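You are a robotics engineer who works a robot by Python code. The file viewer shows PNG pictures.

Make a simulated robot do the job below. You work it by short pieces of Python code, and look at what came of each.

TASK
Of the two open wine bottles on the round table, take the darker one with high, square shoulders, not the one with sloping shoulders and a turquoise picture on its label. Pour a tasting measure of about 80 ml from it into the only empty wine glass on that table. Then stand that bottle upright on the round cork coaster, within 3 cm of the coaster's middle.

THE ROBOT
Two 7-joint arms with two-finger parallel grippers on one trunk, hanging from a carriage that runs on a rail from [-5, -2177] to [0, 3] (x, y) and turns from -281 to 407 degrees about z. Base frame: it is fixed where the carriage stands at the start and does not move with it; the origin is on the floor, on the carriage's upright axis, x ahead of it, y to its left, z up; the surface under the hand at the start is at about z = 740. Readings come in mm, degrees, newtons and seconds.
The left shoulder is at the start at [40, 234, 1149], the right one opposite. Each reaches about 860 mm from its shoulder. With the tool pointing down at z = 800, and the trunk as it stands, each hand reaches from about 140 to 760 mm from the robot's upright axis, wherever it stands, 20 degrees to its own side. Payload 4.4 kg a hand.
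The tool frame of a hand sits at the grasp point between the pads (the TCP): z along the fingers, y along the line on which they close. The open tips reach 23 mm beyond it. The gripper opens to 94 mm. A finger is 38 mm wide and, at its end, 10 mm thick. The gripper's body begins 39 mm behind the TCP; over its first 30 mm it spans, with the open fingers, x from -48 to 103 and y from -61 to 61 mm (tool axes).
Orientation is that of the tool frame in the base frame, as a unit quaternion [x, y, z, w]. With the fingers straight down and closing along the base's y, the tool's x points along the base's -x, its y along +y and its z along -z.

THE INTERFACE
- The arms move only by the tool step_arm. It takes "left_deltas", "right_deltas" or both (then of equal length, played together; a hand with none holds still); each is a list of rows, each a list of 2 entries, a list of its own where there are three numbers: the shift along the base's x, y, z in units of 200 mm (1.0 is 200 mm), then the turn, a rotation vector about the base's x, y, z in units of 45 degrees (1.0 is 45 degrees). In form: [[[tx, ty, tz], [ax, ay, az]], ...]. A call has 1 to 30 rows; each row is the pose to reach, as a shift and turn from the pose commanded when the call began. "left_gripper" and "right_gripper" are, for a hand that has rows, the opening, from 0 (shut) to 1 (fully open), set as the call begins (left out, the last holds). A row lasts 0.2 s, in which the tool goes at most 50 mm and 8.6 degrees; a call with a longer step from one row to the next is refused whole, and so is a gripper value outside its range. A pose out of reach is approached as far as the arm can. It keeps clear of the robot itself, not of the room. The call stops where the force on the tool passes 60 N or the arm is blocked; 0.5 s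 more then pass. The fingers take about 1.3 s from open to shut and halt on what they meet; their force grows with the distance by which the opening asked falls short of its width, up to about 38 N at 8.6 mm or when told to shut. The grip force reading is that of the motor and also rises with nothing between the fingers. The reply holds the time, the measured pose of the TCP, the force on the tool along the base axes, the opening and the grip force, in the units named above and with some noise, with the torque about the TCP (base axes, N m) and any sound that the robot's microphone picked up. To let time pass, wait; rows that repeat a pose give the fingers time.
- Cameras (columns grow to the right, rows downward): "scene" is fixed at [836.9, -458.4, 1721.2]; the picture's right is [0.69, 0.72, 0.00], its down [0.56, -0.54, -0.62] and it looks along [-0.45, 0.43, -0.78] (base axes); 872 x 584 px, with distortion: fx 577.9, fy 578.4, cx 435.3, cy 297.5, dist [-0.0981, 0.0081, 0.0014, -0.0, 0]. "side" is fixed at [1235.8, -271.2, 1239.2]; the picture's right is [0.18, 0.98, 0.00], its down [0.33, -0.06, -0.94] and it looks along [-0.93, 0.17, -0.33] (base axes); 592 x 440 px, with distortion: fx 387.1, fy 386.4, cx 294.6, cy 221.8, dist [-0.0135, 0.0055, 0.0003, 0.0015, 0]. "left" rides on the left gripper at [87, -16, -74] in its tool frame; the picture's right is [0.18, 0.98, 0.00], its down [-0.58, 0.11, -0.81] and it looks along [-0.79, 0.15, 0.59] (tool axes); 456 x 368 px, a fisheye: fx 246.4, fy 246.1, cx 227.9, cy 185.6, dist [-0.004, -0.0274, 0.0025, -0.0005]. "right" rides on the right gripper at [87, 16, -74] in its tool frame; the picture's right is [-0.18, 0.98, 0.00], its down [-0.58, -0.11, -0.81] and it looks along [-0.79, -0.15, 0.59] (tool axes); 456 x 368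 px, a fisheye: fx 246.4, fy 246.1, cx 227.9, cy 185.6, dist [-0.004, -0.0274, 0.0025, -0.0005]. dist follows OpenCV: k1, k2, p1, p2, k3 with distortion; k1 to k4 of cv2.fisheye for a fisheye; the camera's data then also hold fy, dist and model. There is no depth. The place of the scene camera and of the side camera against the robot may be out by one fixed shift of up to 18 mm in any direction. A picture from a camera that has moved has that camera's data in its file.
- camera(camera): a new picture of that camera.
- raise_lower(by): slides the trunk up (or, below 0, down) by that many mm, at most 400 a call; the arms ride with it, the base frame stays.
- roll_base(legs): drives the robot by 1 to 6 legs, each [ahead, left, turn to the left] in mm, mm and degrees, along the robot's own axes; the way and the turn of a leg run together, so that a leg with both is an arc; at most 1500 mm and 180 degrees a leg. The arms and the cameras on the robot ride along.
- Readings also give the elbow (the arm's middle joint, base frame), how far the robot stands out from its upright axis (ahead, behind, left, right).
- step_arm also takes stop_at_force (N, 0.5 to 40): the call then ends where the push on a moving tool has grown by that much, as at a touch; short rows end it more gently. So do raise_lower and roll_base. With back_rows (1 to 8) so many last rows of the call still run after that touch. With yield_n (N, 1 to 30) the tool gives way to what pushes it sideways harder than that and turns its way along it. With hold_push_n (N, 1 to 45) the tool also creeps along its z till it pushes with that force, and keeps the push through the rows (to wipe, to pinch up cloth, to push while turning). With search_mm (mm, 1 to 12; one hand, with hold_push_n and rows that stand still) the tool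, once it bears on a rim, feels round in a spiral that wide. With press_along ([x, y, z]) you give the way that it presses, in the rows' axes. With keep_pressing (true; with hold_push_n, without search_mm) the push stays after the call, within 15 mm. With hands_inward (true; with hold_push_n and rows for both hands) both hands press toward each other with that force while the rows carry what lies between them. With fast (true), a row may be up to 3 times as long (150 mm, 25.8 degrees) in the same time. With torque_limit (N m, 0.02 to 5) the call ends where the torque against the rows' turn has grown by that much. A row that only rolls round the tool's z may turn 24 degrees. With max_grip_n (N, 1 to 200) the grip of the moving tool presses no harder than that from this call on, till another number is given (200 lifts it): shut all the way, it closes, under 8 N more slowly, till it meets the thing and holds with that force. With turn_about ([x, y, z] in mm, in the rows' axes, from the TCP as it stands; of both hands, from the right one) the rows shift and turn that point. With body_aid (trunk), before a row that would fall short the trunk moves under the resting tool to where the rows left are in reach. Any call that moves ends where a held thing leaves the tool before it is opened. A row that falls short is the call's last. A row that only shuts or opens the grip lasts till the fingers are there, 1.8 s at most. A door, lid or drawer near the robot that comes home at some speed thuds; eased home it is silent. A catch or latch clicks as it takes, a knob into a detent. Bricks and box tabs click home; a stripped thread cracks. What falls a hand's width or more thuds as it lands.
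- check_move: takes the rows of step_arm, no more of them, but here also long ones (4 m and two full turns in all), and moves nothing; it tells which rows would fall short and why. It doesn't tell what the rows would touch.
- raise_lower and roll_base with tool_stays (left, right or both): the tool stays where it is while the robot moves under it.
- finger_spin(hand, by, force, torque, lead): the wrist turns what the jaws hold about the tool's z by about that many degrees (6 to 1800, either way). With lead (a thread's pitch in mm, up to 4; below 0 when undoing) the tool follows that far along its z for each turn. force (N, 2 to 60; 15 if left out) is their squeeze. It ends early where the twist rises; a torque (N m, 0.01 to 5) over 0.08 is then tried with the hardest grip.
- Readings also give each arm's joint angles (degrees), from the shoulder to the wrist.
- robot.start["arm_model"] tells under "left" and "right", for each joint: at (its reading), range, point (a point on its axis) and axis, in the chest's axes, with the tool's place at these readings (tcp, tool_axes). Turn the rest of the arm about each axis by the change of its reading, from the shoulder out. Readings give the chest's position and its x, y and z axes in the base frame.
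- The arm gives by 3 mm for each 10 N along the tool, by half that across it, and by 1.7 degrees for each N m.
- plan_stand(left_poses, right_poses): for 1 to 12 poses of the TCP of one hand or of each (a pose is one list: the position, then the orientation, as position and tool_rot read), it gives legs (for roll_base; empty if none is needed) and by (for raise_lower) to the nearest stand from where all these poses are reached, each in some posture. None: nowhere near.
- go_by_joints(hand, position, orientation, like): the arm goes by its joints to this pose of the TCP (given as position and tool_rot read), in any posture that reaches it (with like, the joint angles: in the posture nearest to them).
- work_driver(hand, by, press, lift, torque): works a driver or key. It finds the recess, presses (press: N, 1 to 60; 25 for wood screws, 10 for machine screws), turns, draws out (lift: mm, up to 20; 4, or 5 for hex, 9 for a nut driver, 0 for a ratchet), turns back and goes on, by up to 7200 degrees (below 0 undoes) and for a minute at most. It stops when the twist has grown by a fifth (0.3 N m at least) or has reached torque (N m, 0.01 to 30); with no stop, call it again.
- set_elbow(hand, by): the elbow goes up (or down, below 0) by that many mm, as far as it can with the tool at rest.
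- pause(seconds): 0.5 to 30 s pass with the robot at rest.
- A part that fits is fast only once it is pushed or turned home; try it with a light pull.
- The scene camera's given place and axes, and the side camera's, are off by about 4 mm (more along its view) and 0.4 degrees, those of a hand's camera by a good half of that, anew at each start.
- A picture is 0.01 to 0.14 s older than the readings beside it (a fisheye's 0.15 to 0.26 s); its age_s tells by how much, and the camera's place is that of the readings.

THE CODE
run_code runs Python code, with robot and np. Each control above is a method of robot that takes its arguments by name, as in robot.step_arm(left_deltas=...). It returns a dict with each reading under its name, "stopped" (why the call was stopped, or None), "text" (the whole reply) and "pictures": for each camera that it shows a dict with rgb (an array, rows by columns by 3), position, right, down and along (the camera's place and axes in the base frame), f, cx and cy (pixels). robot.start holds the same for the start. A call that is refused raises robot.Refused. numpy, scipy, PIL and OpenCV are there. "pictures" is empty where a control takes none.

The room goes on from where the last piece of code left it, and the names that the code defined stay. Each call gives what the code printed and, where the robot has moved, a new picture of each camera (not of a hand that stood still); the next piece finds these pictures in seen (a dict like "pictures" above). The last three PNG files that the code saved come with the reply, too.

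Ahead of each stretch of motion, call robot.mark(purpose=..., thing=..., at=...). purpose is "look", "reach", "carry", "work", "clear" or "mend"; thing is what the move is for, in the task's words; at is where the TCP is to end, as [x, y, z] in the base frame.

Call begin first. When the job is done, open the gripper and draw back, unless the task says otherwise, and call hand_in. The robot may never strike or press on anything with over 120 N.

Request:
begin()

```text
The code runs in /workdir/runs/start0.
t: 0.0
left_position: [615.8, 76.4, 1296.5]
left_tool_rot: [0.0, 1.0, 0.0, -0.001]
left_force: [0.2, -0.3, 0.8]
left_wrist_torque: [0.02, 0.05, 0.03]
left_opening: 93.9
left_gripper_force: 0.1
left_joint angles: [115.5, 6.8, -82.3, 44.4, 101.2, -115.2, 41.8]
left_elbow: [380.0, 246.1, 1313.6]
right_position: [466.6, -388.8, 1282.1]
right_tool_rot: [-0.001, 1.0, 0.0, 0.0]
right_force: [0.0, 0.7, -0.2]
right_wrist_torque: [0.02, 0.02, -0.01]
right_opening: 94.2
right_gripper_force: 0.0
right_joint angles: [131.2, 57.6, -99.4, 90.0, -67.1, 115.2, -144.3]
right_elbow: [213.2, -535.8, 1295.7]
trunk travel left (down, up): [-286.0, 484.0]
robot x, y, heading: [1.8, 2.8, 0.1]
stands out: [671.0, 94.0, 324.0, 607.0]
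chest position: [0.3, -0.9, 1148.8]
chest axes: [[1.0, 0.0, 0.0], [0.0, 1.0, 0.0], [0.0, 0.0, 1.0]]
at 0 s; pictures: scene, right, left, side
```

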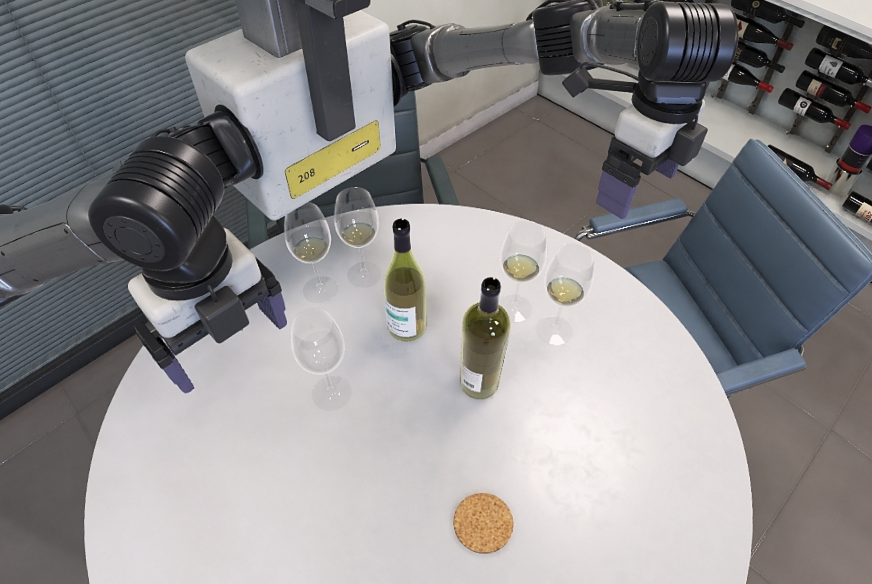

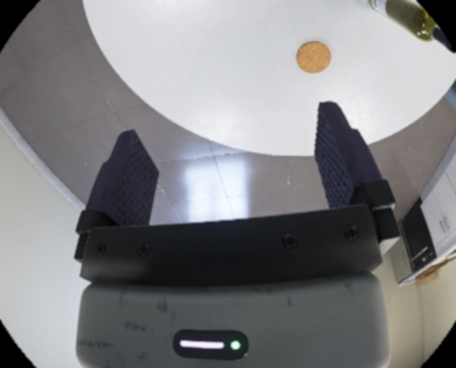

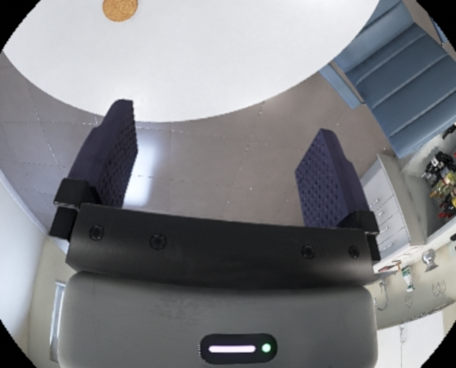

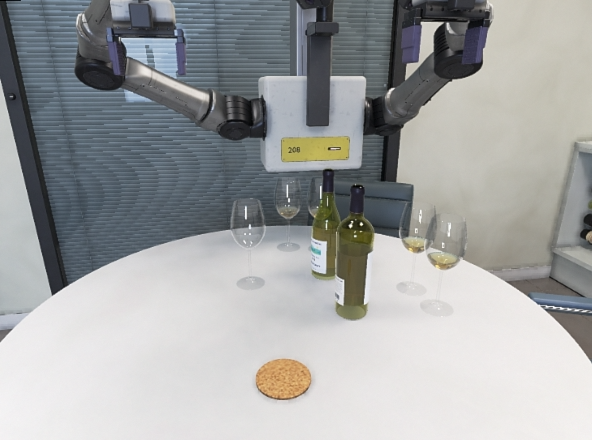

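```python
import cv2, json
from PIL import Image
S=robot.start
print({k:v for k,v in S.items() if k not in('pictures','text')})
for k,p in S['pictures'].items():
    print(k,{a:b for a,b in p.items() if a!='rgb'})
def crop(p,box,s,name):
    im=Image.fromarray(p['rgb'] if isinstance(p,dict) else p).crop(box); im=im.resize((im.width*s,im.height*s),Image.BICUBIC); im.save(name)
crop(S['pictures']['scene'],(260,170,620,430),4,'a.png')
crop(S['pictures']['side'],(210,150,490,410),5,'b.png')
```

```text
{'stopped': None, 't': 0.0, 'left_position': [615.8, 76.4, 1296.5], 'left_tool_rot': [0.0, 1.0, 0.0, -0.001], 'left_force': [0.2, -0.3, 0.8], 'left_wrist_torque': [0.02, 0.05, 0.03], 'left_opening': 93.9, 'left_gripper_force': 0.1, 'left_joint angles': [115.5, 6.8, -82.3, 44.4, 101.2, -115.2, 41.8], 'left_elbow': [380.0, 246.1, 1313.6], 'right_position': [466.6, -388.8, 1282.1], 'right_tool_rot': [-0.001, 1.0, 0.0, 0.0], 'right_force': [0.0, 0.7, -0.2], 'right_wrist_torque': [0.02, 0.02, -0.01], 'right_opening': 94.2, 'right_gripper_force': 0.0, 'right_joint angles': [131.2, 57.6, -99.4, 90.0, -67.1, 115.2, -144.3], 'right_elbow': [213.2, -535.8, 1295.7], 'trunk travel left (down, up)': [-286.0, 484.0], 'robot x, y, heading': [1.8, 2.8, 0.1], 'stands out': [671.0, 94.0, 324.0, 607.0], 'chest position': [0.3, -0.9, 1148.8], 'chest axes': [[1.0, 0.0, 0.0], [0.0, 1.0, 0.0], [0.0, 0.0, 1.0]], 'arm_model': {'left': {'at': [115.49, 6.79, -82.3, 44.38, 101.23, -115.17, 41.84], 'range': [[-66.0, 170.0], [-23.0, 147.0], [-147.0, 147.0], [2.0, 144.0], [-164.0, 164.0], [-115.0, 115.0], [-172.0, 172.0]], 'point': [[40.0, 161.4, 0.0], [40.0, 234.3, 0.0], [140.7, 247.6, 48.0], [377.2, 247.9, 165.4], [465.9, 209.5, 215.2], [615.2, 75.9, 309.4], [615.2, 75.9, 254.4]], 'axis': [[0.0, -1.0, 0.0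], [-0.4304, 0.0, 0.9027], [-0.8963, -0.1182, -0.4273], [0.4408, -0.133, -0.8877], [-0.6743, 0.6037, -0.4253], [-0.667, -0.745, -0.0001], [-0.0001, -0.0001, 1.0]], 'slides': [False, False, False, False, False, False, False], 'tcp': [615.2, 75.9, 147.4], 'tool_axes': [[-1.0, 0.0, -0.0001], [0.0, 1.0, 0.0001], [0.0001, 0.0001, -1.0]]}, 'right': {'at': [131.16, 57.63, -99.41, 90.04, -67.11, 115.16, -144.28], 'range': [[-66.0, 170.0], [-23.0, 147.0], [-147.0, 147.0], [2.0, 144.0], [-164.0, 164.0], [-115.0, 115.0], [-172.0, 172.0]], 'point': [[40.0, -161.4, 0.0], [40.0, -234.4, 0.0], [85.3, -329.2, 39.6], [213.9, -534.1, 145.3], [303.1, -505.4, 200.6], [465.7, -388.4, 294.7], [465.7, -388.4, 239.7]], 'axis': [[0.0, -1.0, 0.0], [0.6582, 0.0, -0.7528], [0.4031, -0.8446, 0.3524], [-0.5454, 0.0875, 0.8336], [0.7346, 0.5288, 0.4251], [-0.584, 0.8118, -0.0006], [0.0003, -0.0006, -1.0]], 'slides': [False, False, False, False, False, False, False], 'tcp': [465.7, -388.5, 132.7], 'tool_axes': [[-1.0, -0.0002, -0.0003], [-0.0002, 1.0, -0.0006], [0.0003, -0.0006, -1.0]]}}}
scene {'position': array([ 836.9, -458.4, 1721.2]), 'right': array([0.692 , 0.7219, 0.    ]), 'down': array([ 0.5646, -0.5411, -0.6233]), 'along': array([-0.45  ,  0.4313, -0.782 ]), 'f': 577.9, 'cx': 435.3, 'cy': 297.5, 'fy': 578.4, 'dist': array([-0.0981,  0.0081,  0.0014, -0.    ,  0.    ]), 'model': 'radial', 'age_s': 0.051}
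right {'position': array([ 378.2, -372.7, 1355.1]), 'right': array([1.833e-01, 9.830e-01, 3.000e-04]), 'down': array([ 0.5811, -0.1085,  0.8065]), 'along': array([ 0.7929, -0.1477, -0.5912]), 'f': 246.4, 'cx': 227.9, 'cy': 185.6, 'fy': 246.1, 'dist': array([-0.004 , -0.0274,  0.0025, -0.0005]), 'model': 'fisheye', 'age_s': 0.236}
left {'position': array([ 528.1,   60.1, 1371. ]), 'right': array([-0.184 ,  0.9829, -0.0011]), 'down': array([0.5804, 0.1095, 0.8069]), 'along': array([ 0.7933,  0.1479, -0.5907]), 'f': 246.4, 'cx': 227.9, 'cy': 185.6, 'fy': 246.1, 'dist': array([-0.004 , -0.0274,  0.0025, -0.0005]), 'model': 'fisheye', 'age_s': 0.169}
side {'position': array([1235.8, -271.2, 1239.2]), 'right': array([0.1803, 0.9836, 0.    ]), 'down': array([ 0.3253, -0.0596, -0.9437]), 'along': array([-0.9283,  0.1701, -0.3307]), 'f': 387.1, 'cx': 294.6, 'cy': 221.8, 'fy': 386.4, 'dist': array([-0.0135,  0.0055,  0.0003,  0.0015,  0.    ]), 'model': 'radial', 'age_s': 0.02}
at 0 s; pictures: a.png, b.png
```

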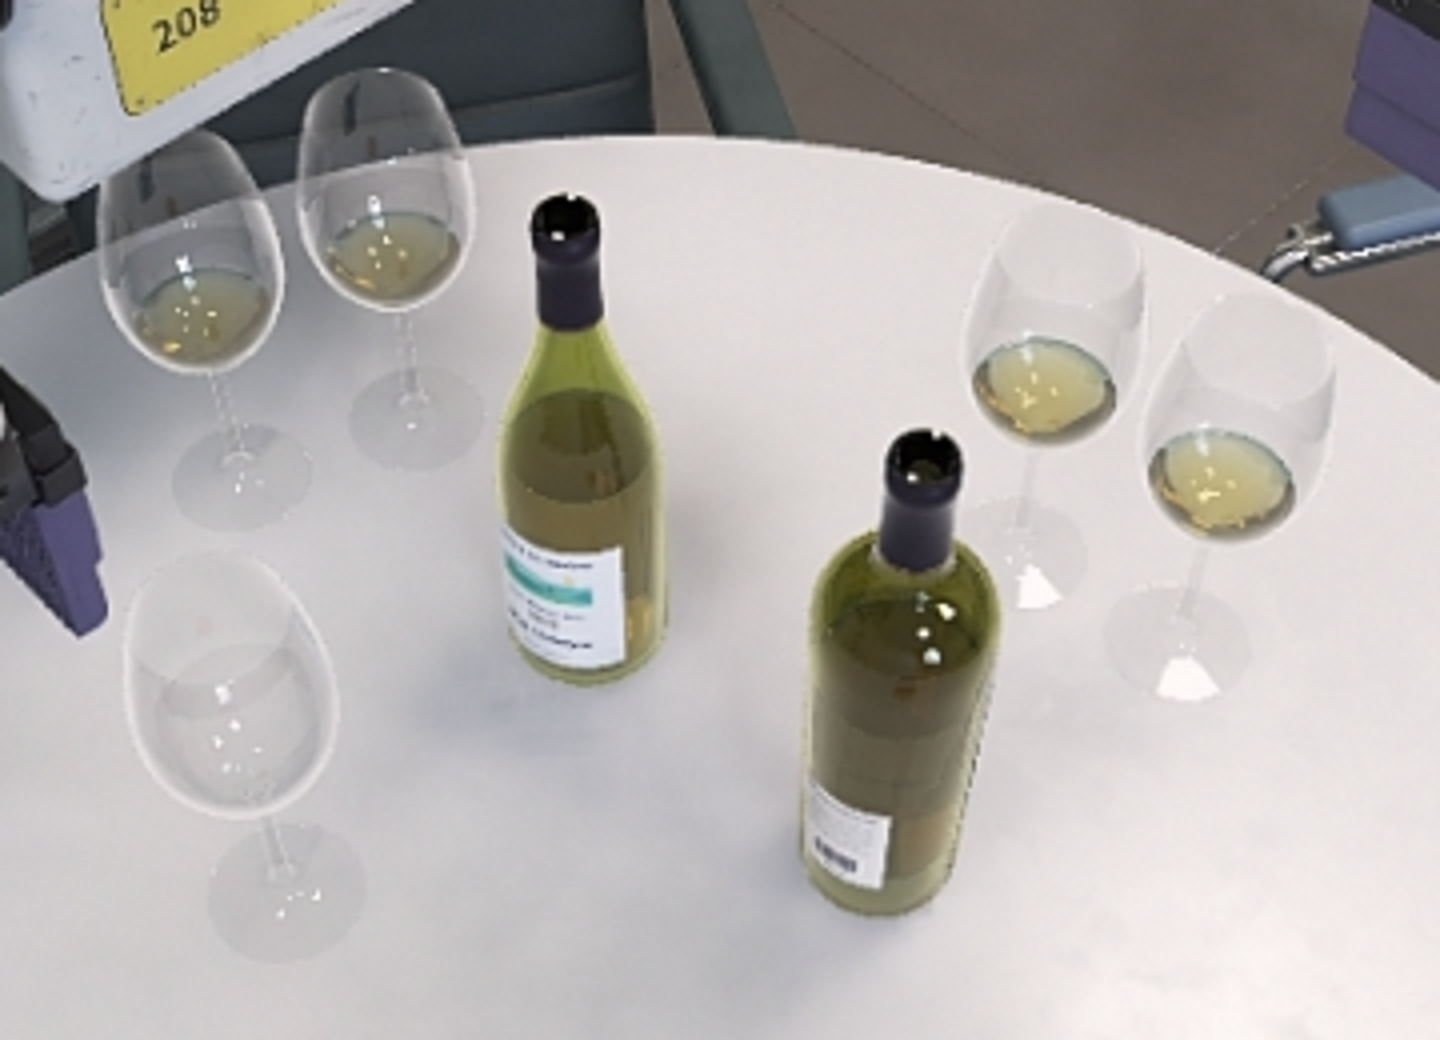

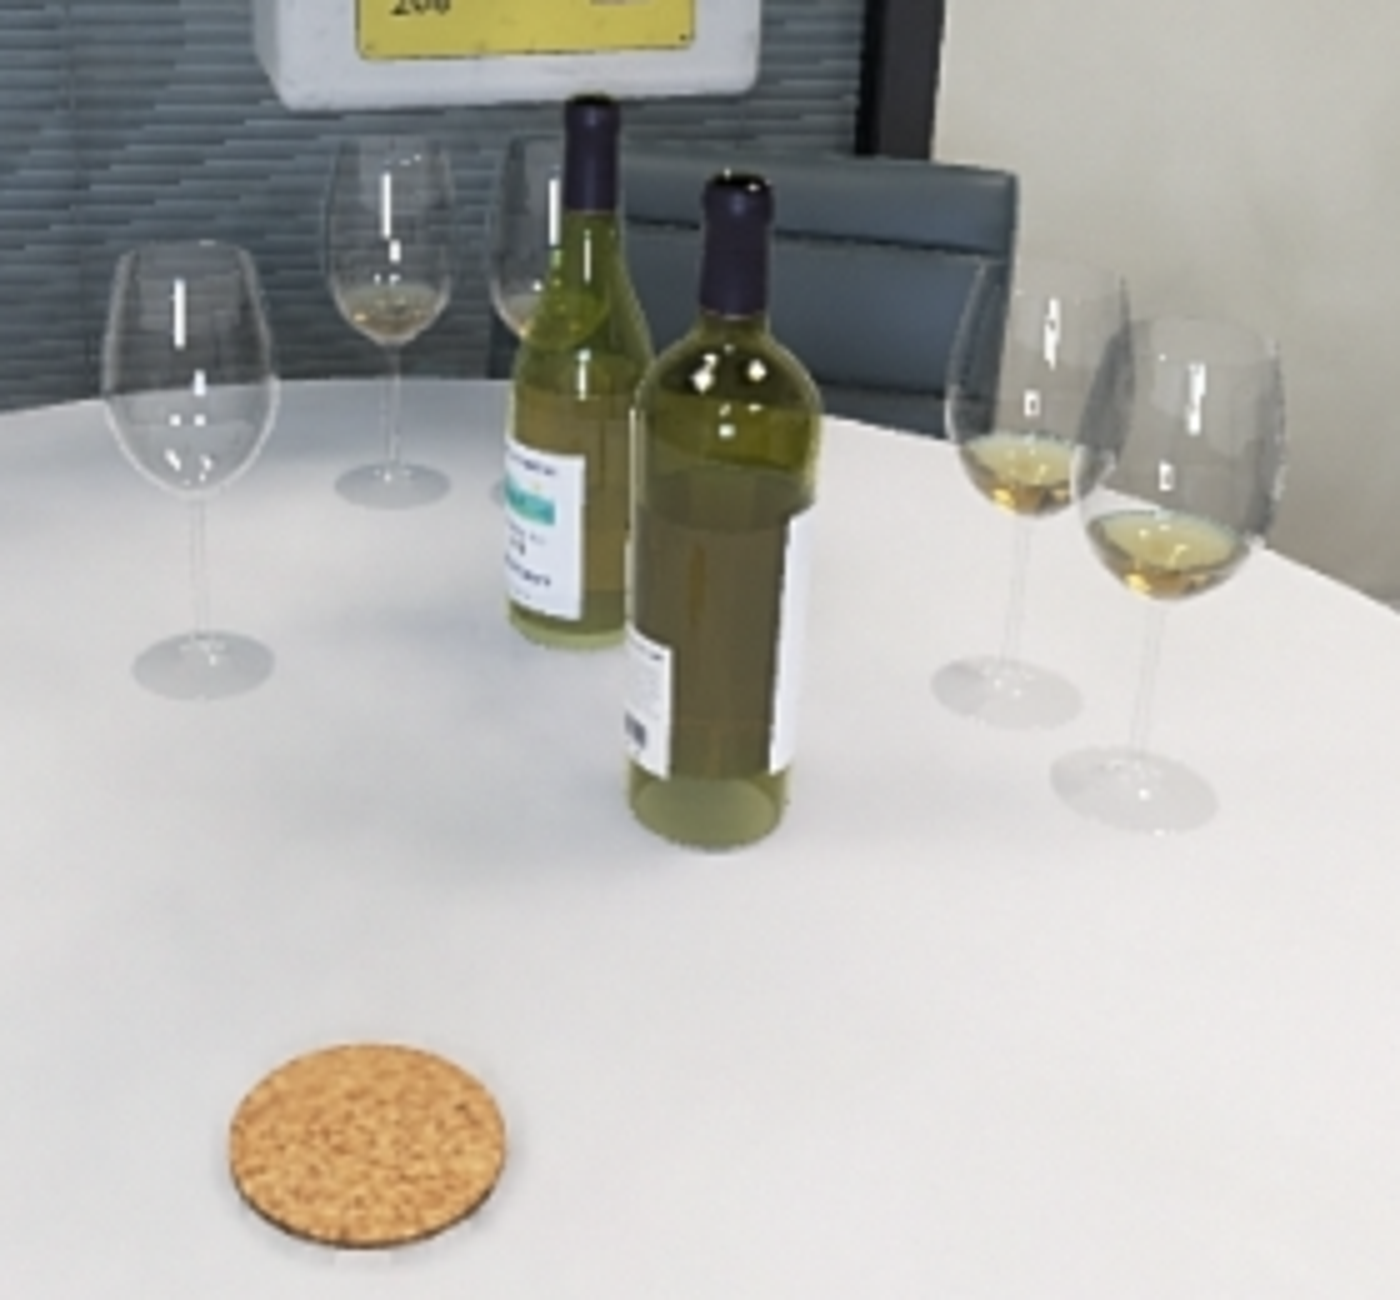

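```python
from scipy.spatial.transform import Rotation as Rot
from scipy.optimize import least_squares
def Kmat(p): return np.array([[p['f'],0,p['cx']],[0,p['fy'],p['cy']],[0,0,1.]])
def Rmat(p):
    R=np.array([p['right'],p['down'],p['along']]); u,s,v=np.linalg.svd(R); return u@v
def ray(p,uv):
    uv=np.array(uv,float).reshape(-1,1,2)
    if p['model']=='fisheye': n=cv2.fisheye.undistortPoints(uv,Kmat(p),np.array(p['dist'],float))
    else: n=cv2.undistortPointsIter(uv,Kmat(p),np.array(p['dist'],float),None,None,(3,100,1e-10))
    n=n.reshape(-1,2); d=np.c_[n,np.ones(len(n))]@Rmat(p); d/=np.linalg.norm(d,axis=1)[:,None]
    return d[0] if len(d)==1 else d
def proj(p,X):
    X=np.array(X,float).reshape(-1,3); c=(X-p['position'])@Rmat(p).T
    if p['model']=='fisheye':
        r=np.hypot(c[:,0],c[:,1]); th=np.arctan2(r,c[:,2]); k=p['dist']
        td=th*(1+k[0]*th**2+k[1]*th**4+k[2]*th**6+k[3]*th**8)
        o=np.c_[p['f']*td*c[:,0]/r+p['cx'],p['fy']*td*c[:,1]/r+p['cy']]
    else:
        o=cv2.projectPoints(c.reshape(-1,1,3),np.zeros(3),np.zeros(3),Kmat(p),np.array(p['dist'],float))[0].reshape(-1,2)
    return o[0] if len(o)==1 else o
def onz(p,uv,z):
    d=ray(p,uv); return p['position']+d*(z-p['position'][2])/d[2]
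def tri(obs):
    A=np.zeros((3,3));b=np.zeros(3)
    for p,uv in obs:
        d=ray(p,uv);M=np.eye(3)-np.outer(d,d);A+=M;b+=M@p['position']
    X=np.linalg.solve(A,b); return X.round(1),[(proj(p,X)-uv).round(1) for p,uv in obs]
P0=S['pictures'];sc=P0['scene'];sd=P0['side']
A=lambda x,y:(260+x/4-.5,170+y/4-.5)
B=lambda x,y:(210+x/5-.5,150+y/5-.5)
print('mouth',tri([(sc,A(925,458)),(sd,B(738,183))]))
print('mouth2',tri([(sc,A(566,218)),(sd,B(593,102))]))
print('empty foot',tri([(sc,A(287,890)),(sd,B(204,665))]))
print('g1',tri([(sc,A(242,477)),(sd,B(392,485))]))
print('g3',tri([(sc,A(1020,553)),(sd,B(1007,692))]))
print('g4',tri([(sc,A(1178,642)),(sd,B(1134,789))]))
print('g2',onz(sc,A(416,418),740))
print('coaster',tri([(sc,(483,522)),(sd,B(368,1143))]))
print('coaster',tri([(P0['left'],(120,6)),(P0['right'],(313.5,56.5))]))
print(onz(P0['right'],(313.5,56.5),745),onz(P0['left'],(120,6),745))
crop(P0['right'],(280,0,456,100),7,'a.png')
crop(P0['left'],(60,0,200,60),7,'b.png')
crop(sd,(60,0,520,110),3,'c.png')
```

```text
mouth (array([ 485.7,   -2.5, 1042.1]), [array([ 0.7, -0.6]), array([-0.6,  0.3])])
mouth2 (array([ 288. ,  -11.4, 1036.6]), [array([ 0.5, -0.5]), array([-0.4,  0.2])])
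empty foot (array([ 301.3, -222.3,  740.2]), [array([ 0.4, -0.5]), array([-0.4,  0.2])])
g1 (array([ 79.7, -83. , 742.2]), [array([ 0.5, -0.5]), array([-0.4,  0.2])])
g3 (array([411.3, 186.1, 742.7]), [array([ 0.6, -0.5]), array([-0.6,  0.3])])
g4 (array([506.4, 204. , 740.3]), [array([ 0.8, -0.7]), array([-0.8,  0.4])])
g2 [111.85454518  12.9770998  740.        ]
coaster (array([ 674.5, -190.8,  739.6]), [array([ 0.4, -0.6]), array([-0.6,  0.3])])
coaster (array([ 671.6, -191.9,  735.5]), [array([ 0.2, -0.3]), array([-0.1,  0.3])])
[ 666.11317111 -194.41586951  745.        ] [ 670.40034003 -188.50884404  745.        ]
at 0 s; pictures: a.png, b.png, c.png
```

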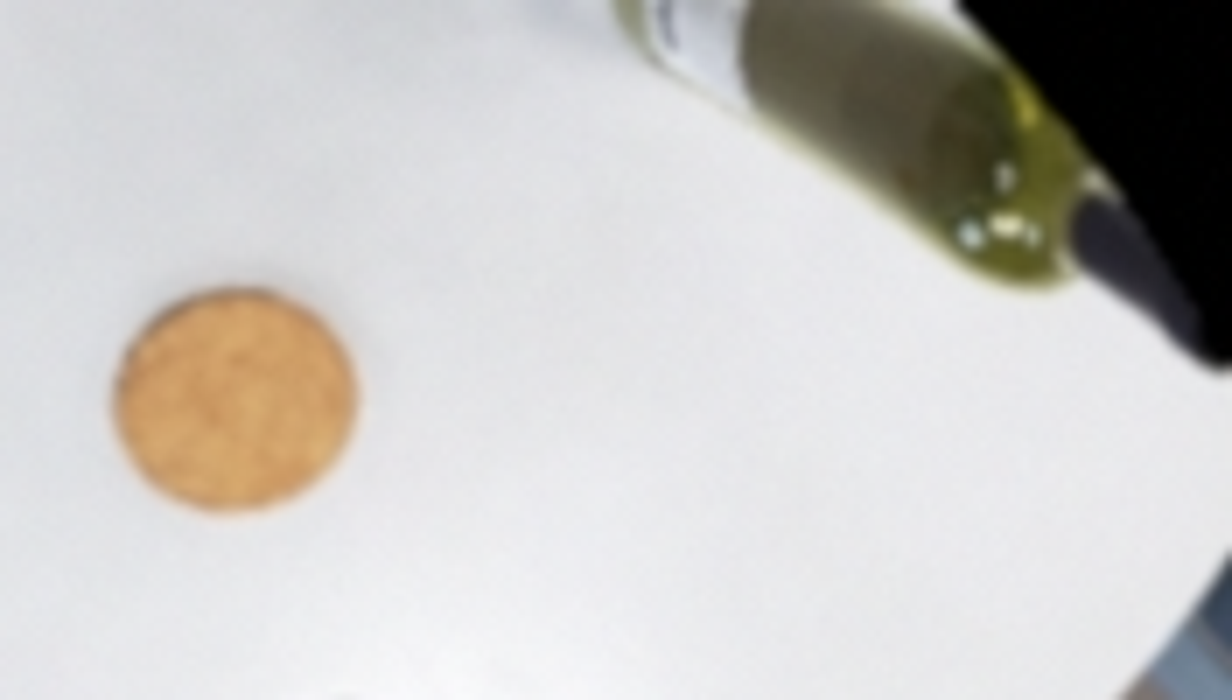

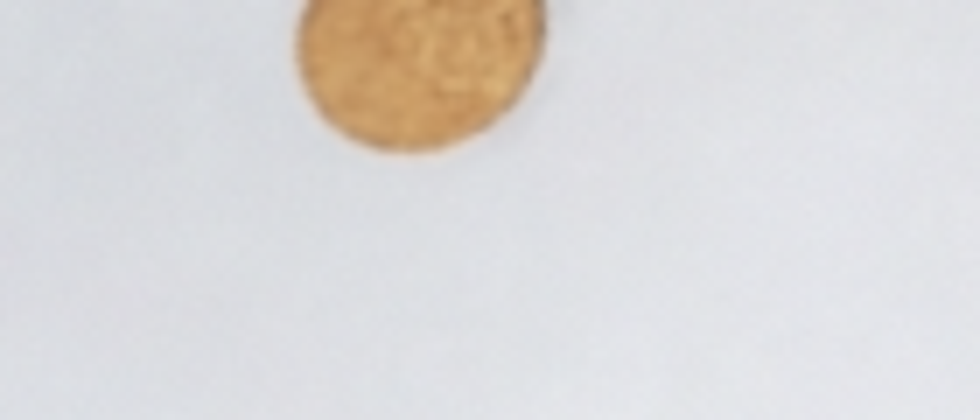

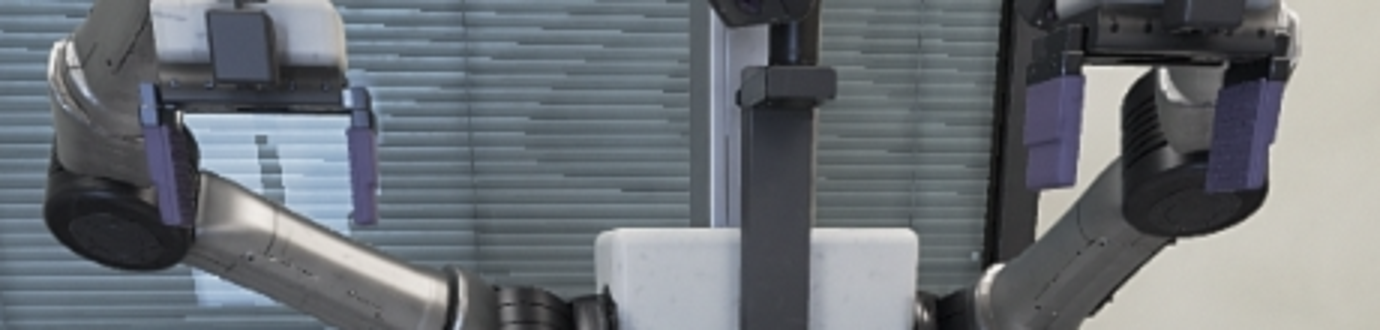

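```python
def avg(cam,n=8):
    ims=[]
    for i in range(n):
        r=robot.camera(camera=cam); p=r['pictures'][cam]; ims.append(p['rgb'].astype(float))
    p=dict(p); p['f32']=np.mean(ims,0); p['rgb']=p['f32'].round().astype(np.uint8); 
    return p
sc0=avg('scene',10); sd0=avg('side',10)
print(np.std(sc0['f32']-sc['rgb']),np.std(sd0['f32']-sd['rgb']))
def zoom(p,box,s,name=None,lo=0,hi=255,pts=None,grid=10):
    x0,y0,x1,y1=box
    im=p.get('f32',p['rgb']).astype(np.float32)[y0:y1,x0:x1]
    im=cv2.resize(im,None,fx=s,fy=s,interpolation=cv2.INTER_CUBIC)
    im=np.ascontiguousarray(np.clip((im-lo)/(hi-lo)*255,0,255).astype(np.uint8))
    if grid:
        for x in range(-(-x0//grid)*grid,x1,grid):
            X=int((x-x0+.5)*s); cv2.line(im,(X,0),(X,8),(255,0,0),1); cv2.putText(im,str(x),(X-12,20),0,.4,(255,0,0),1)
        for y in range(-(-y0//grid)*grid,y1,grid):
            Y=int((y-y0+.5)*s); cv2.line(im,(0,Y),(8,Y),(255,0,0),1); cv2.putText(im,str(y),(10,Y+4),0,.4,(255,0,0),1)
    if pts is not None:
        for q,c in pts:
            for u,v in np.array(q).reshape(-1,2):
                cv2.circle(im,(int(round((u-x0+.5)*s-.5)),int(round((v-y0+.5)*s-.5))),1,c,-1)
    if name: Image.fromarray(im).save(name)
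    return im
def hcat(ims,name):
    h=max(i.shape[0] for i in ims); Image.fromarray(np.hstack([np.pad(i,((0,h-i.shape[0]),(0,4),(0,0))) for i in ims])).save(name)
hcat([zoom(sc0,(280,298,362,416),9,lo=150,hi=240),zoom(sd0,(220,190,280,296),10,lo=60,hi=240)],'a.png')
hcat([zoom(sc0,(450,270,520,405),8,hi=170),zoom(sd0,(322,178,388,324),8,hi=170)],'b.png')
def tips(r,h):
    R=Rot.from_quat(r[h+'_tool_rot']); o=r[h+'_opening']/2
    return np.array(r[h+'_position'])+R.apply([[x,s*(o+t),23] for x in(-19,19) for s in(-1,1) for t in (0,10)])
T=np.r_[tips(S,'left'),tips(S,'right')]
hcat([np.vstack([zoom(sc0,(150,280,300,400),5,pts=[(proj(sc0,T),(0,255,0))]),zoom(sc0,(570,130,720,230),5,pts=[(proj(sc0,T),(0,255,0))])]),
np.vstack([zoom(sd0,(95,20,205,90),7,pts=[(proj(sd0,T),(0,255,0))]),zoom(sd0,(390,10,500,80),7,pts=[(proj(sd0,T),(0,255,0))])])],'c.png')
```

```text
0.8034276421275778 0.8021693903555086
at 0 s; pictures: a.png, b.png, c.png
```

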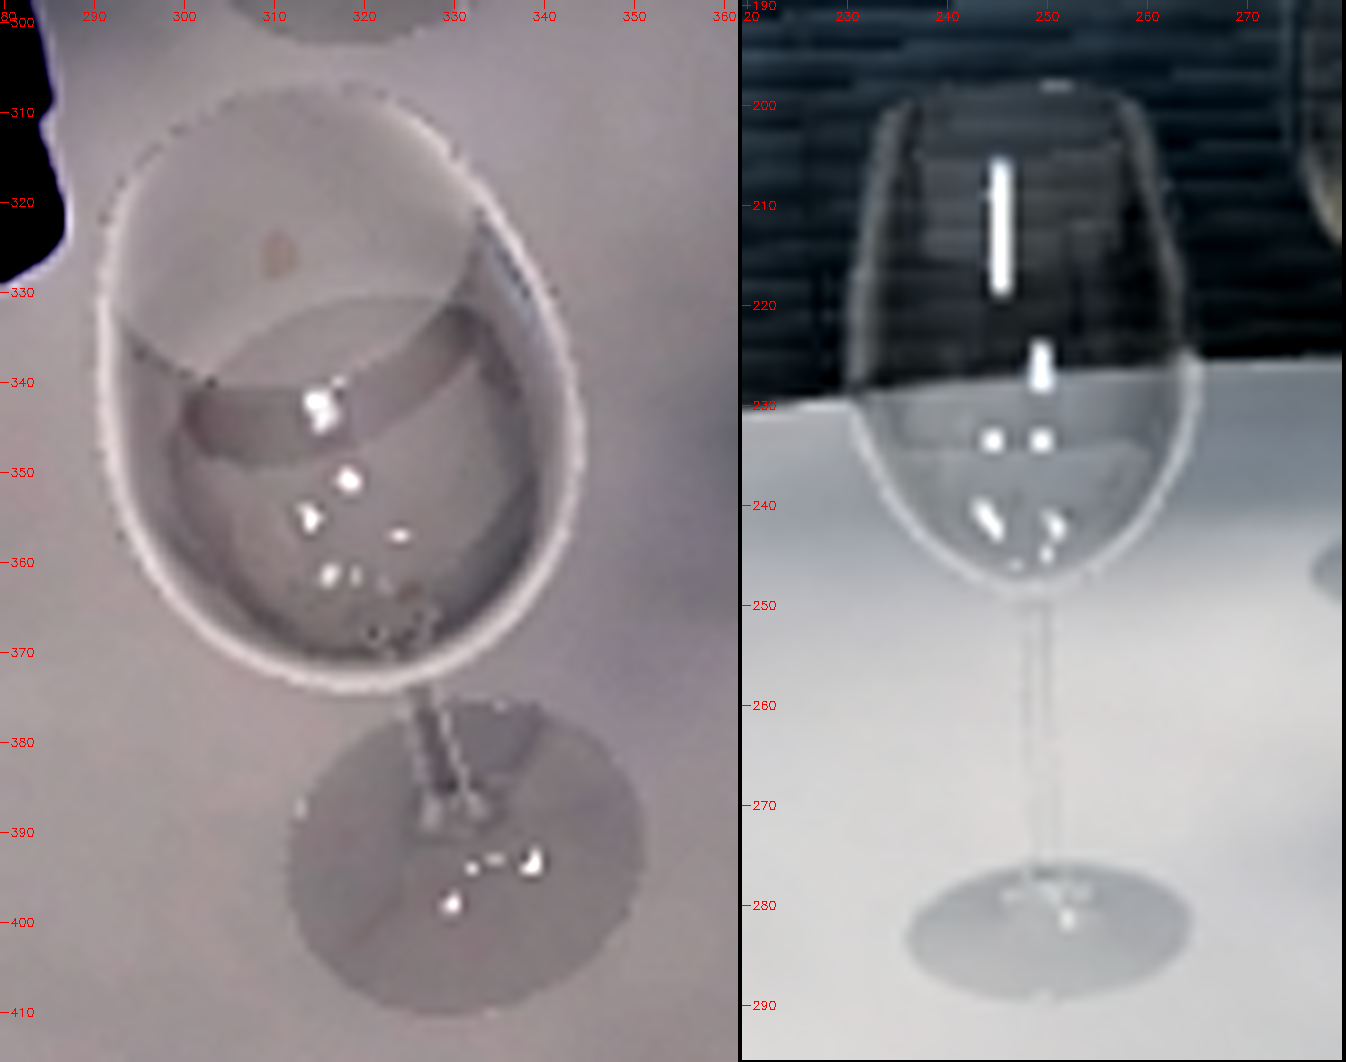

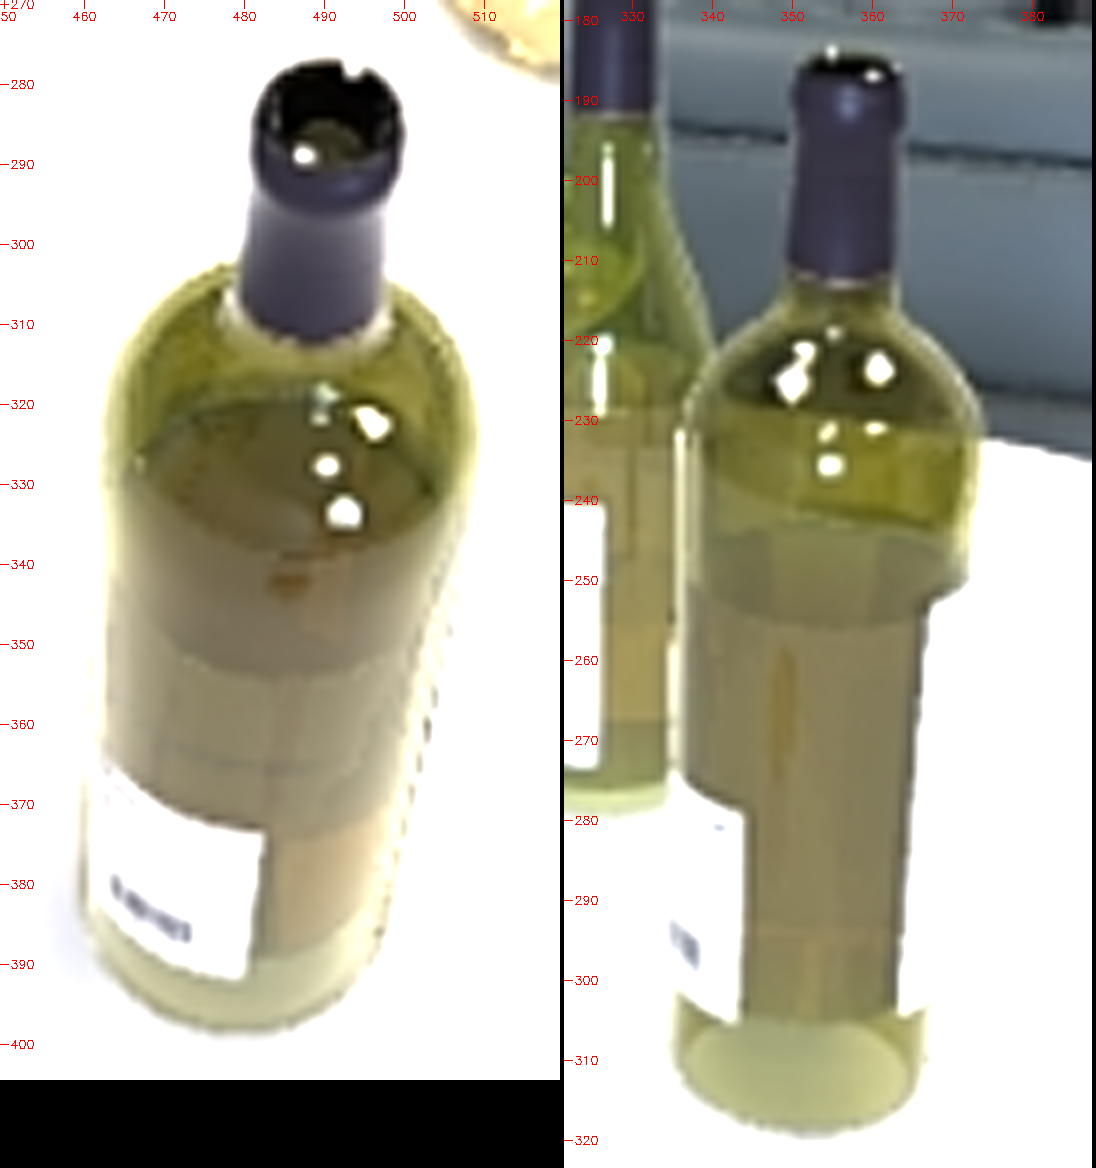

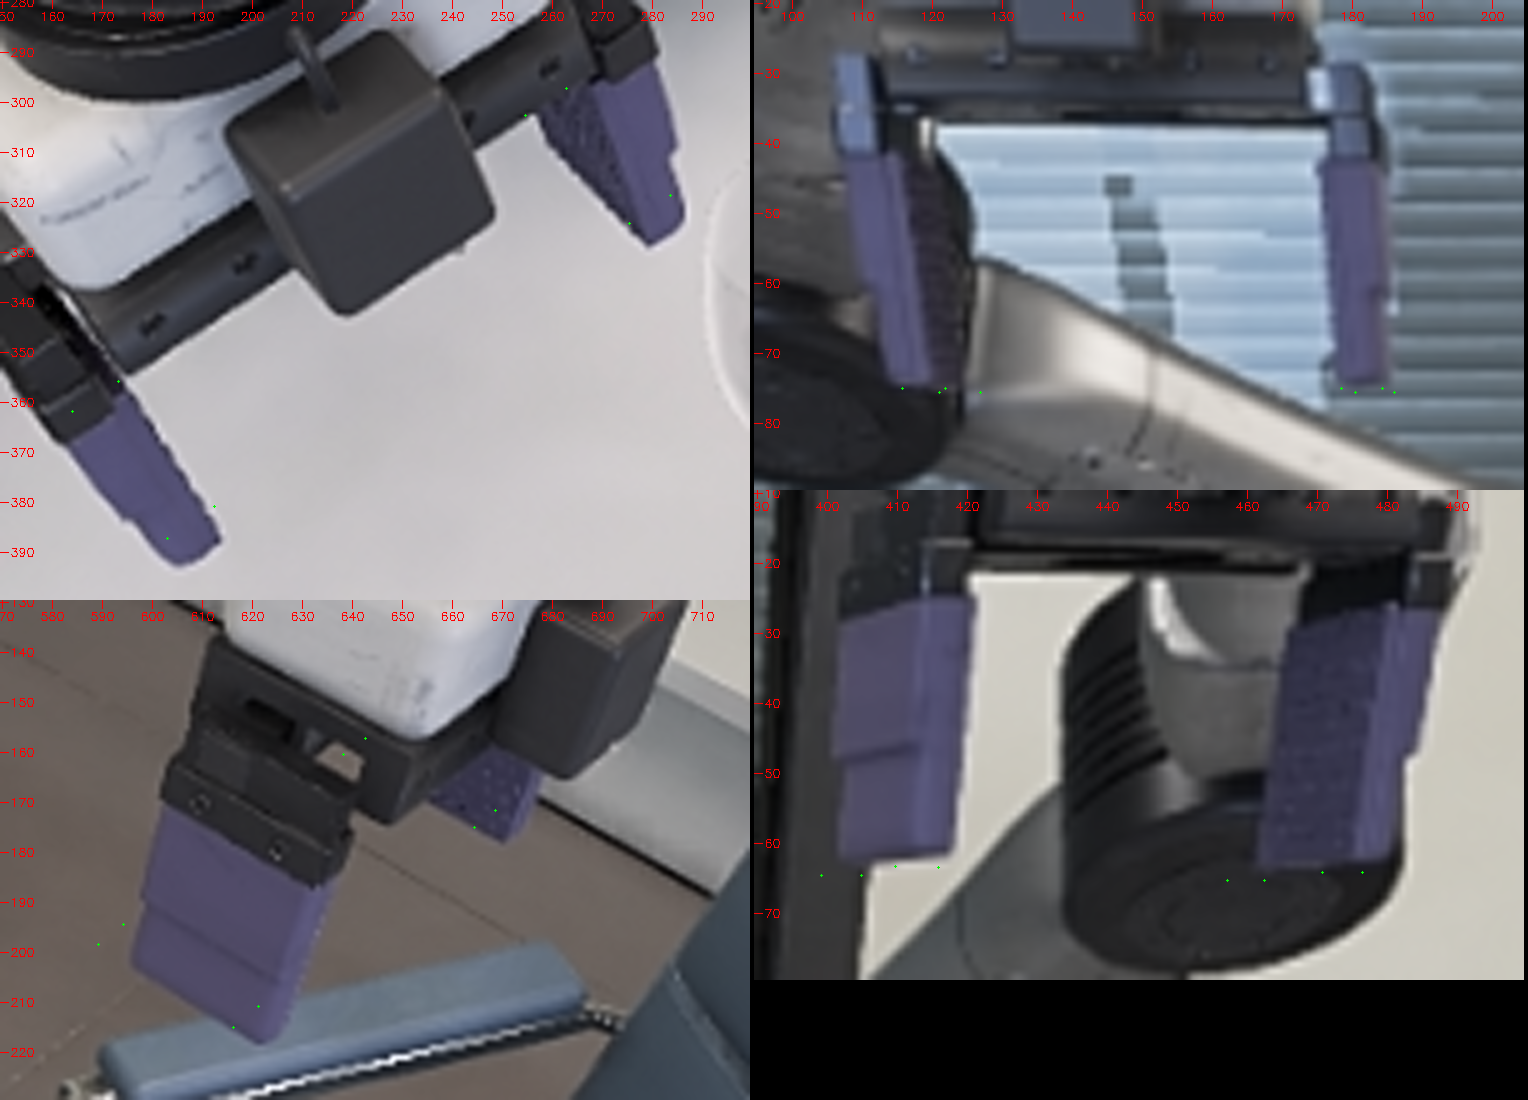

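```python
Z=lambda x0,y0,s,ox=0,oy=0:(lambda x,y:(x0+(x-ox+.5)/s-.5,y0+(y-oy+.5)/s-.5))
z1=Z(150,280,5);z2=Z(570,130,5,0,600);z3=Z(95,20,7,754);z4=Z(390,10,7,754,490)
pr=np.array(S['right_position']);pl=np.array(S['left_position'])
known=[('scene',pr+[19,-57,-23],z1(178,568)),('scene',pr+[19,-47,-23],z1(222,541)),('scene',pr+[19,47,-23],z1(650,247)),('scene',pr+[19,57,-23],z1(688,221)),
('scene',pl+[-19,-57,-23],z2(130,965)),('scene',pl+[19,-57,-23],z2(265,1047)),('scene',pl+[19,47,-23],z2(503,843)),
('side',pr+[19,-57,-23],z3(888,386)),('side',pr+[19,-47,-23],z3(930,386)),('side',pr+[19,47,-23],z3(1339,381)),('side',pr+[19,57,-23],z3(1383,381)),
('side',pl+[-19,-57,-23],z4(838,865)),('side',pl+[19,-47,-23],z4(952,858)),('side',pl+[-19,47,-23],z4(1257,869)),('side',pl+[19,57,-23],z4(1393,863))]
ga=Z(280,298,9);gb=Z(220,190,10,742);ba=Z(450,270,8);bb=Z(322,178,8,564)
def coaster_c(p):
    im=p['rgb'].astype(float); m=((im[...,0]-im[...,2])>45)&(im[...,0]>130)
    n,l,st,c=cv2.connectedComponentsWithStats(m.astype(np.uint8)); q=proj(p,[672,-191,742]); i=np.argmin(np.linalg.norm(c-q,axis=1)+(st[:,4]<100)*1e4+(np.arange(n)==0)*1e4); return c[i]
print(coaster_c(sc0),coaster_c(sd0),coaster_c(P0['right']))
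unk={'mouth':[('scene',ba(329,115)),('side',bb(849,68))],'foot':[('scene',ga(466,859)),('side',gb(1049,931))],
'rim':[('scene',ga(296,238)),('side',gb(1011,121))],
'g1':[('scene',A(242,477)),('side',B(392,485))],'g3':[('scene',A(1020,553)),('side',B(1007,692))],'g4':[('scene',A(1178,642)),('side',B(1134,789))],
'm2':[('scene',A(566,218)),('side',B(593,102))],
'coaster':[('scene',coaster_c(sc0)),('side',coaster_c(sd0)-[0,1.0]),('right',coaster_c(P0['right'])),('left',(119.5,5))]}
names=list(unk)
def adj(p,d):
    q=dict(p); q['position']=p['position']+d[:3]; R=Rot.from_rotvec(np.radians(d[3:6]))
    for k in('right','down','along'): q[k]=R.apply(p[k])
    return q
cams=['scene','side','right','left']
def res(v):
    C={c:adj(P0[c],v[6*i:6*i+6]) for i,c in enumerate(cams)}; sh=v[24:27]; X=v[27:].reshape(-1,3); r=[]
    for c,P,uv in known: r+=list((proj(C[c],P)-uv)/0.7)
    for n,x in zip(names,X):
        for c,uv in unk[n]: r+=list((proj(C[c],x)-uv)/0.5)
    for i in range(2): r+=list((v[6*i:6*i+3]-sh)/4)+list(v[6*i+3:6*i+6]/.3)
    for i in(2,3): r+=list(v[6*i:6*i+3]/2)+list(v[6*i+3:6*i+6]/.2)
    r+=list(sh/10)
    D=dict(zip(names,X))
    r+=[(D[k][2]-D['foot'][2])/1 for k in('g1','g3','g4')]+list((D['rim']-D['foot'])[:2]/1)
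    return r
v0=np.r_[np.zeros(27),np.concatenate([tri([(P0[c],uv) for c,uv in unk[n]])[0] for n in names])]
o=least_squares(res,v0);v=o.x
print(v[:24].reshape(4,6).round(2),o.cost); PT=dict(zip(names,v[27:].reshape(-1,3).round(1)));print(PT)
CAL={'scene':v[0:6],'side':v[6:12]}
sc1=adj(sc0,CAL['scene']);sd1=adj(sd0,CAL['side'])
```

```text
[483.13753078 522.52655645] [282.97953383 378.16998294] [313.38452521  56.996483  ]
[[-1.090e+01  6.100e-01 -2.150e+00  1.300e-01 -1.400e-01 -3.000e-02]
 [-1.038e+01  4.800e-01 -3.800e-01 -1.100e-01 -5.000e-02  3.000e-02]
 [-7.000e-02  1.010e+00  2.700e-01  1.200e-01 -1.000e-02  5.000e-02]
 [ 1.800e-01 -2.800e-01  1.500e-01 -4.000e-02 -2.000e-02  0.000e+00]] 9.943345012251536
{'mouth': array([ 477.5,   -2.5, 1041.6]), 'foot': array([ 298.4, -222.7,  742.7]), 'rim': array([ 298.7, -222.6,  968.2]), 'g1': array([ 74.7, -83. , 742.9]), 'g3': array([403.9, 185.8, 742.9]), 'g4': array([499.8, 202.5, 742.4]), 'm2': array([ 280.9,  -11.6, 1036.1]), 'coaster': array([ 668.1, -191.3,  744.2])}
at 0 s; pictures: none, as the robot has not moved
```

```python
from scipy.interpolate import PchipInterpolator as PC
def sil_d(p,uv,c,zs,rs):
    d=ray(p,uv); t=(zs-p['position'][2])/d[2]; X=p['position'][:2]+t[:,None]*d[:2]
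    return (np.linalg.norm(X-c,axis=1)-rs).min()
def circ(c,z,r,n=60):
    a=np.linspace(0,2*np.pi,n,endpoint=False); return np.c_[c[0]+r*np.cos(a),c[1]+r*np.sin(a),np.full(n,z)]
gs=[(sd1,gb(*q)) for q in [(876,121),(866,180),(856,250),(848,320),(847,380),(856,440),(880,495),(915,545),(960,582),(1000,599),(1070,597),(1110,570),(1150,520),(1180,465),(1199,400),(1198,350),(1186,280),(1166,195),(1146,121)]]
gs+=[(sc1,ga(*q)) for q in [(106,230),(97,320),(97,420),(110,510),(145,590),(200,645),(280,684),(360,694),(450,672),(520,615),(570,525),(586,440),(570,350),(535,265),(490,190)]]
gz=np.array([105,112,122,135,150,165,190,228.])+740
def gres(v):
    zs=np.linspace(gz[0],gz[-1],300); rs=PC(gz,v[2:])(zs)
    return [sil_d(p,uv,v[:2],zs,rs) for p,uv in gs]+[(v[2]-6)*.3]
o=least_squares(gres,[298.5,-222.6,6,18,30,39,44,45,41,33]);print(o.x.round(1),np.round(o.fun,1)); gv=o.x
bs=[(sd1,bb(*q)) for q in [(791,100),(907,100),(794,150),(901,150),(787,270),(899,270),(783,300),(903,305),(727,342),(945,345),(695,382),(973,385),(678,430),(985,430),(972,560),(672,1040),(928,1045)]]
bs+=[(sc1,ba(*q)) for q in [(251,140),(405,135),(247,240),(386,240),(103,420),(479,420),(135,335),(445,320),(190,280),(93,640),(442,640),(78,880),(400,880)]]
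bz=np.array([3,100,185,200,212,222,230,240,280,292,299.])+740
def bres(v):
    zs=np.linspace(bz[0],bz[-1],400); rs=PC(bz,v[2:])(zs)
    return [sil_d(p,uv,v[:2],zs,rs) for p,uv in bs]+list((v[2:]-b0[2:])*.1)+[(v[2]-v[3])*.5,(v[3]-v[4])*.5]
b0=np.array([477.5,-2.5,38,38,38,36,30,22,16,14.5,13.5,15,14])
o=least_squares(bres,b0);print(o.x.round(1),np.round(o.fun,1)); bv=o.x
G=np.vstack([circ(gv[:2],z,r,40) for z,r in zip(gz,gv[2:])]+[circ(gv[:2],742,39)])
hcat([zoom(sc1,(280,298,362,416),9,lo=150,hi=240,pts=[(proj(sc1,G),(0,255,0))]),zoom(sd1,(220,190,280,296),10,lo=60,hi=240,pts=[(proj(sd1,G),(0,255,0))])],'a.png')
Bp=np.vstack([circ(bv[:2],z,r,40) for z,r in zip(bz,bv[2:])]);L=np.r_[circ(bv[:2],896,34),circ(bv[:2],770,34),circ(bv[:2],1041.6,10)]
hcat([zoom(p,b,8,hi=200,pts=[(proj(p,Bp),(0,255,0)),(proj(p,L),(255,0,0))]) for p,b in[(sc1,(450,270,520,405)),(sd1,(322,178,388,324))]],'b.png')
hcat([zoom(sc1,(495,215,600,350),8),zoom(sd1,(390,195,475,320),8)],'c.png')
```

```text
[ 297.2 -222.8   16.    24.3   31.7   38.7   44.    44.7   41.5   33.3] [ 0.4 -0.3 -0.6 -0.6 -0.6 -0.7  0.3  0.6 -0.1 -0.3  1.2 -0.  -0.3 -0.1
  0.2 -0.2 -0.5 -0.7 -0.4 -0.2 -0.1  0.2  0.7  1.   0.6  0.4 -0.2 -0.1
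 -0.4 -1.   0.1  0.2  1.2  1.2  3. ]
[477.2  -1.1  37.5  38.3  39.2  40.   36.6  30.9  21.1  14.9  13.7  15.
  11.6] [ 0.3 -0.1  0.2  0.1 -0.3  0.6 -1.   0.9 -0.4  0.9  1.   1.3  1.6  0.7
  0.5 -0.5 -0.9  0.1 -0.3 -0.1 -0.5  0.  -1.6 -1.1 -0.5 -1.5  0.4 -0.7
  0.9  0.4 -0.1  0.   0.1  0.4  0.7  0.9  0.5  0.   0.   0.  -0.2 -0.4
 -0.4]
at 0 s; pictures: a.png, b.png, c.png
```

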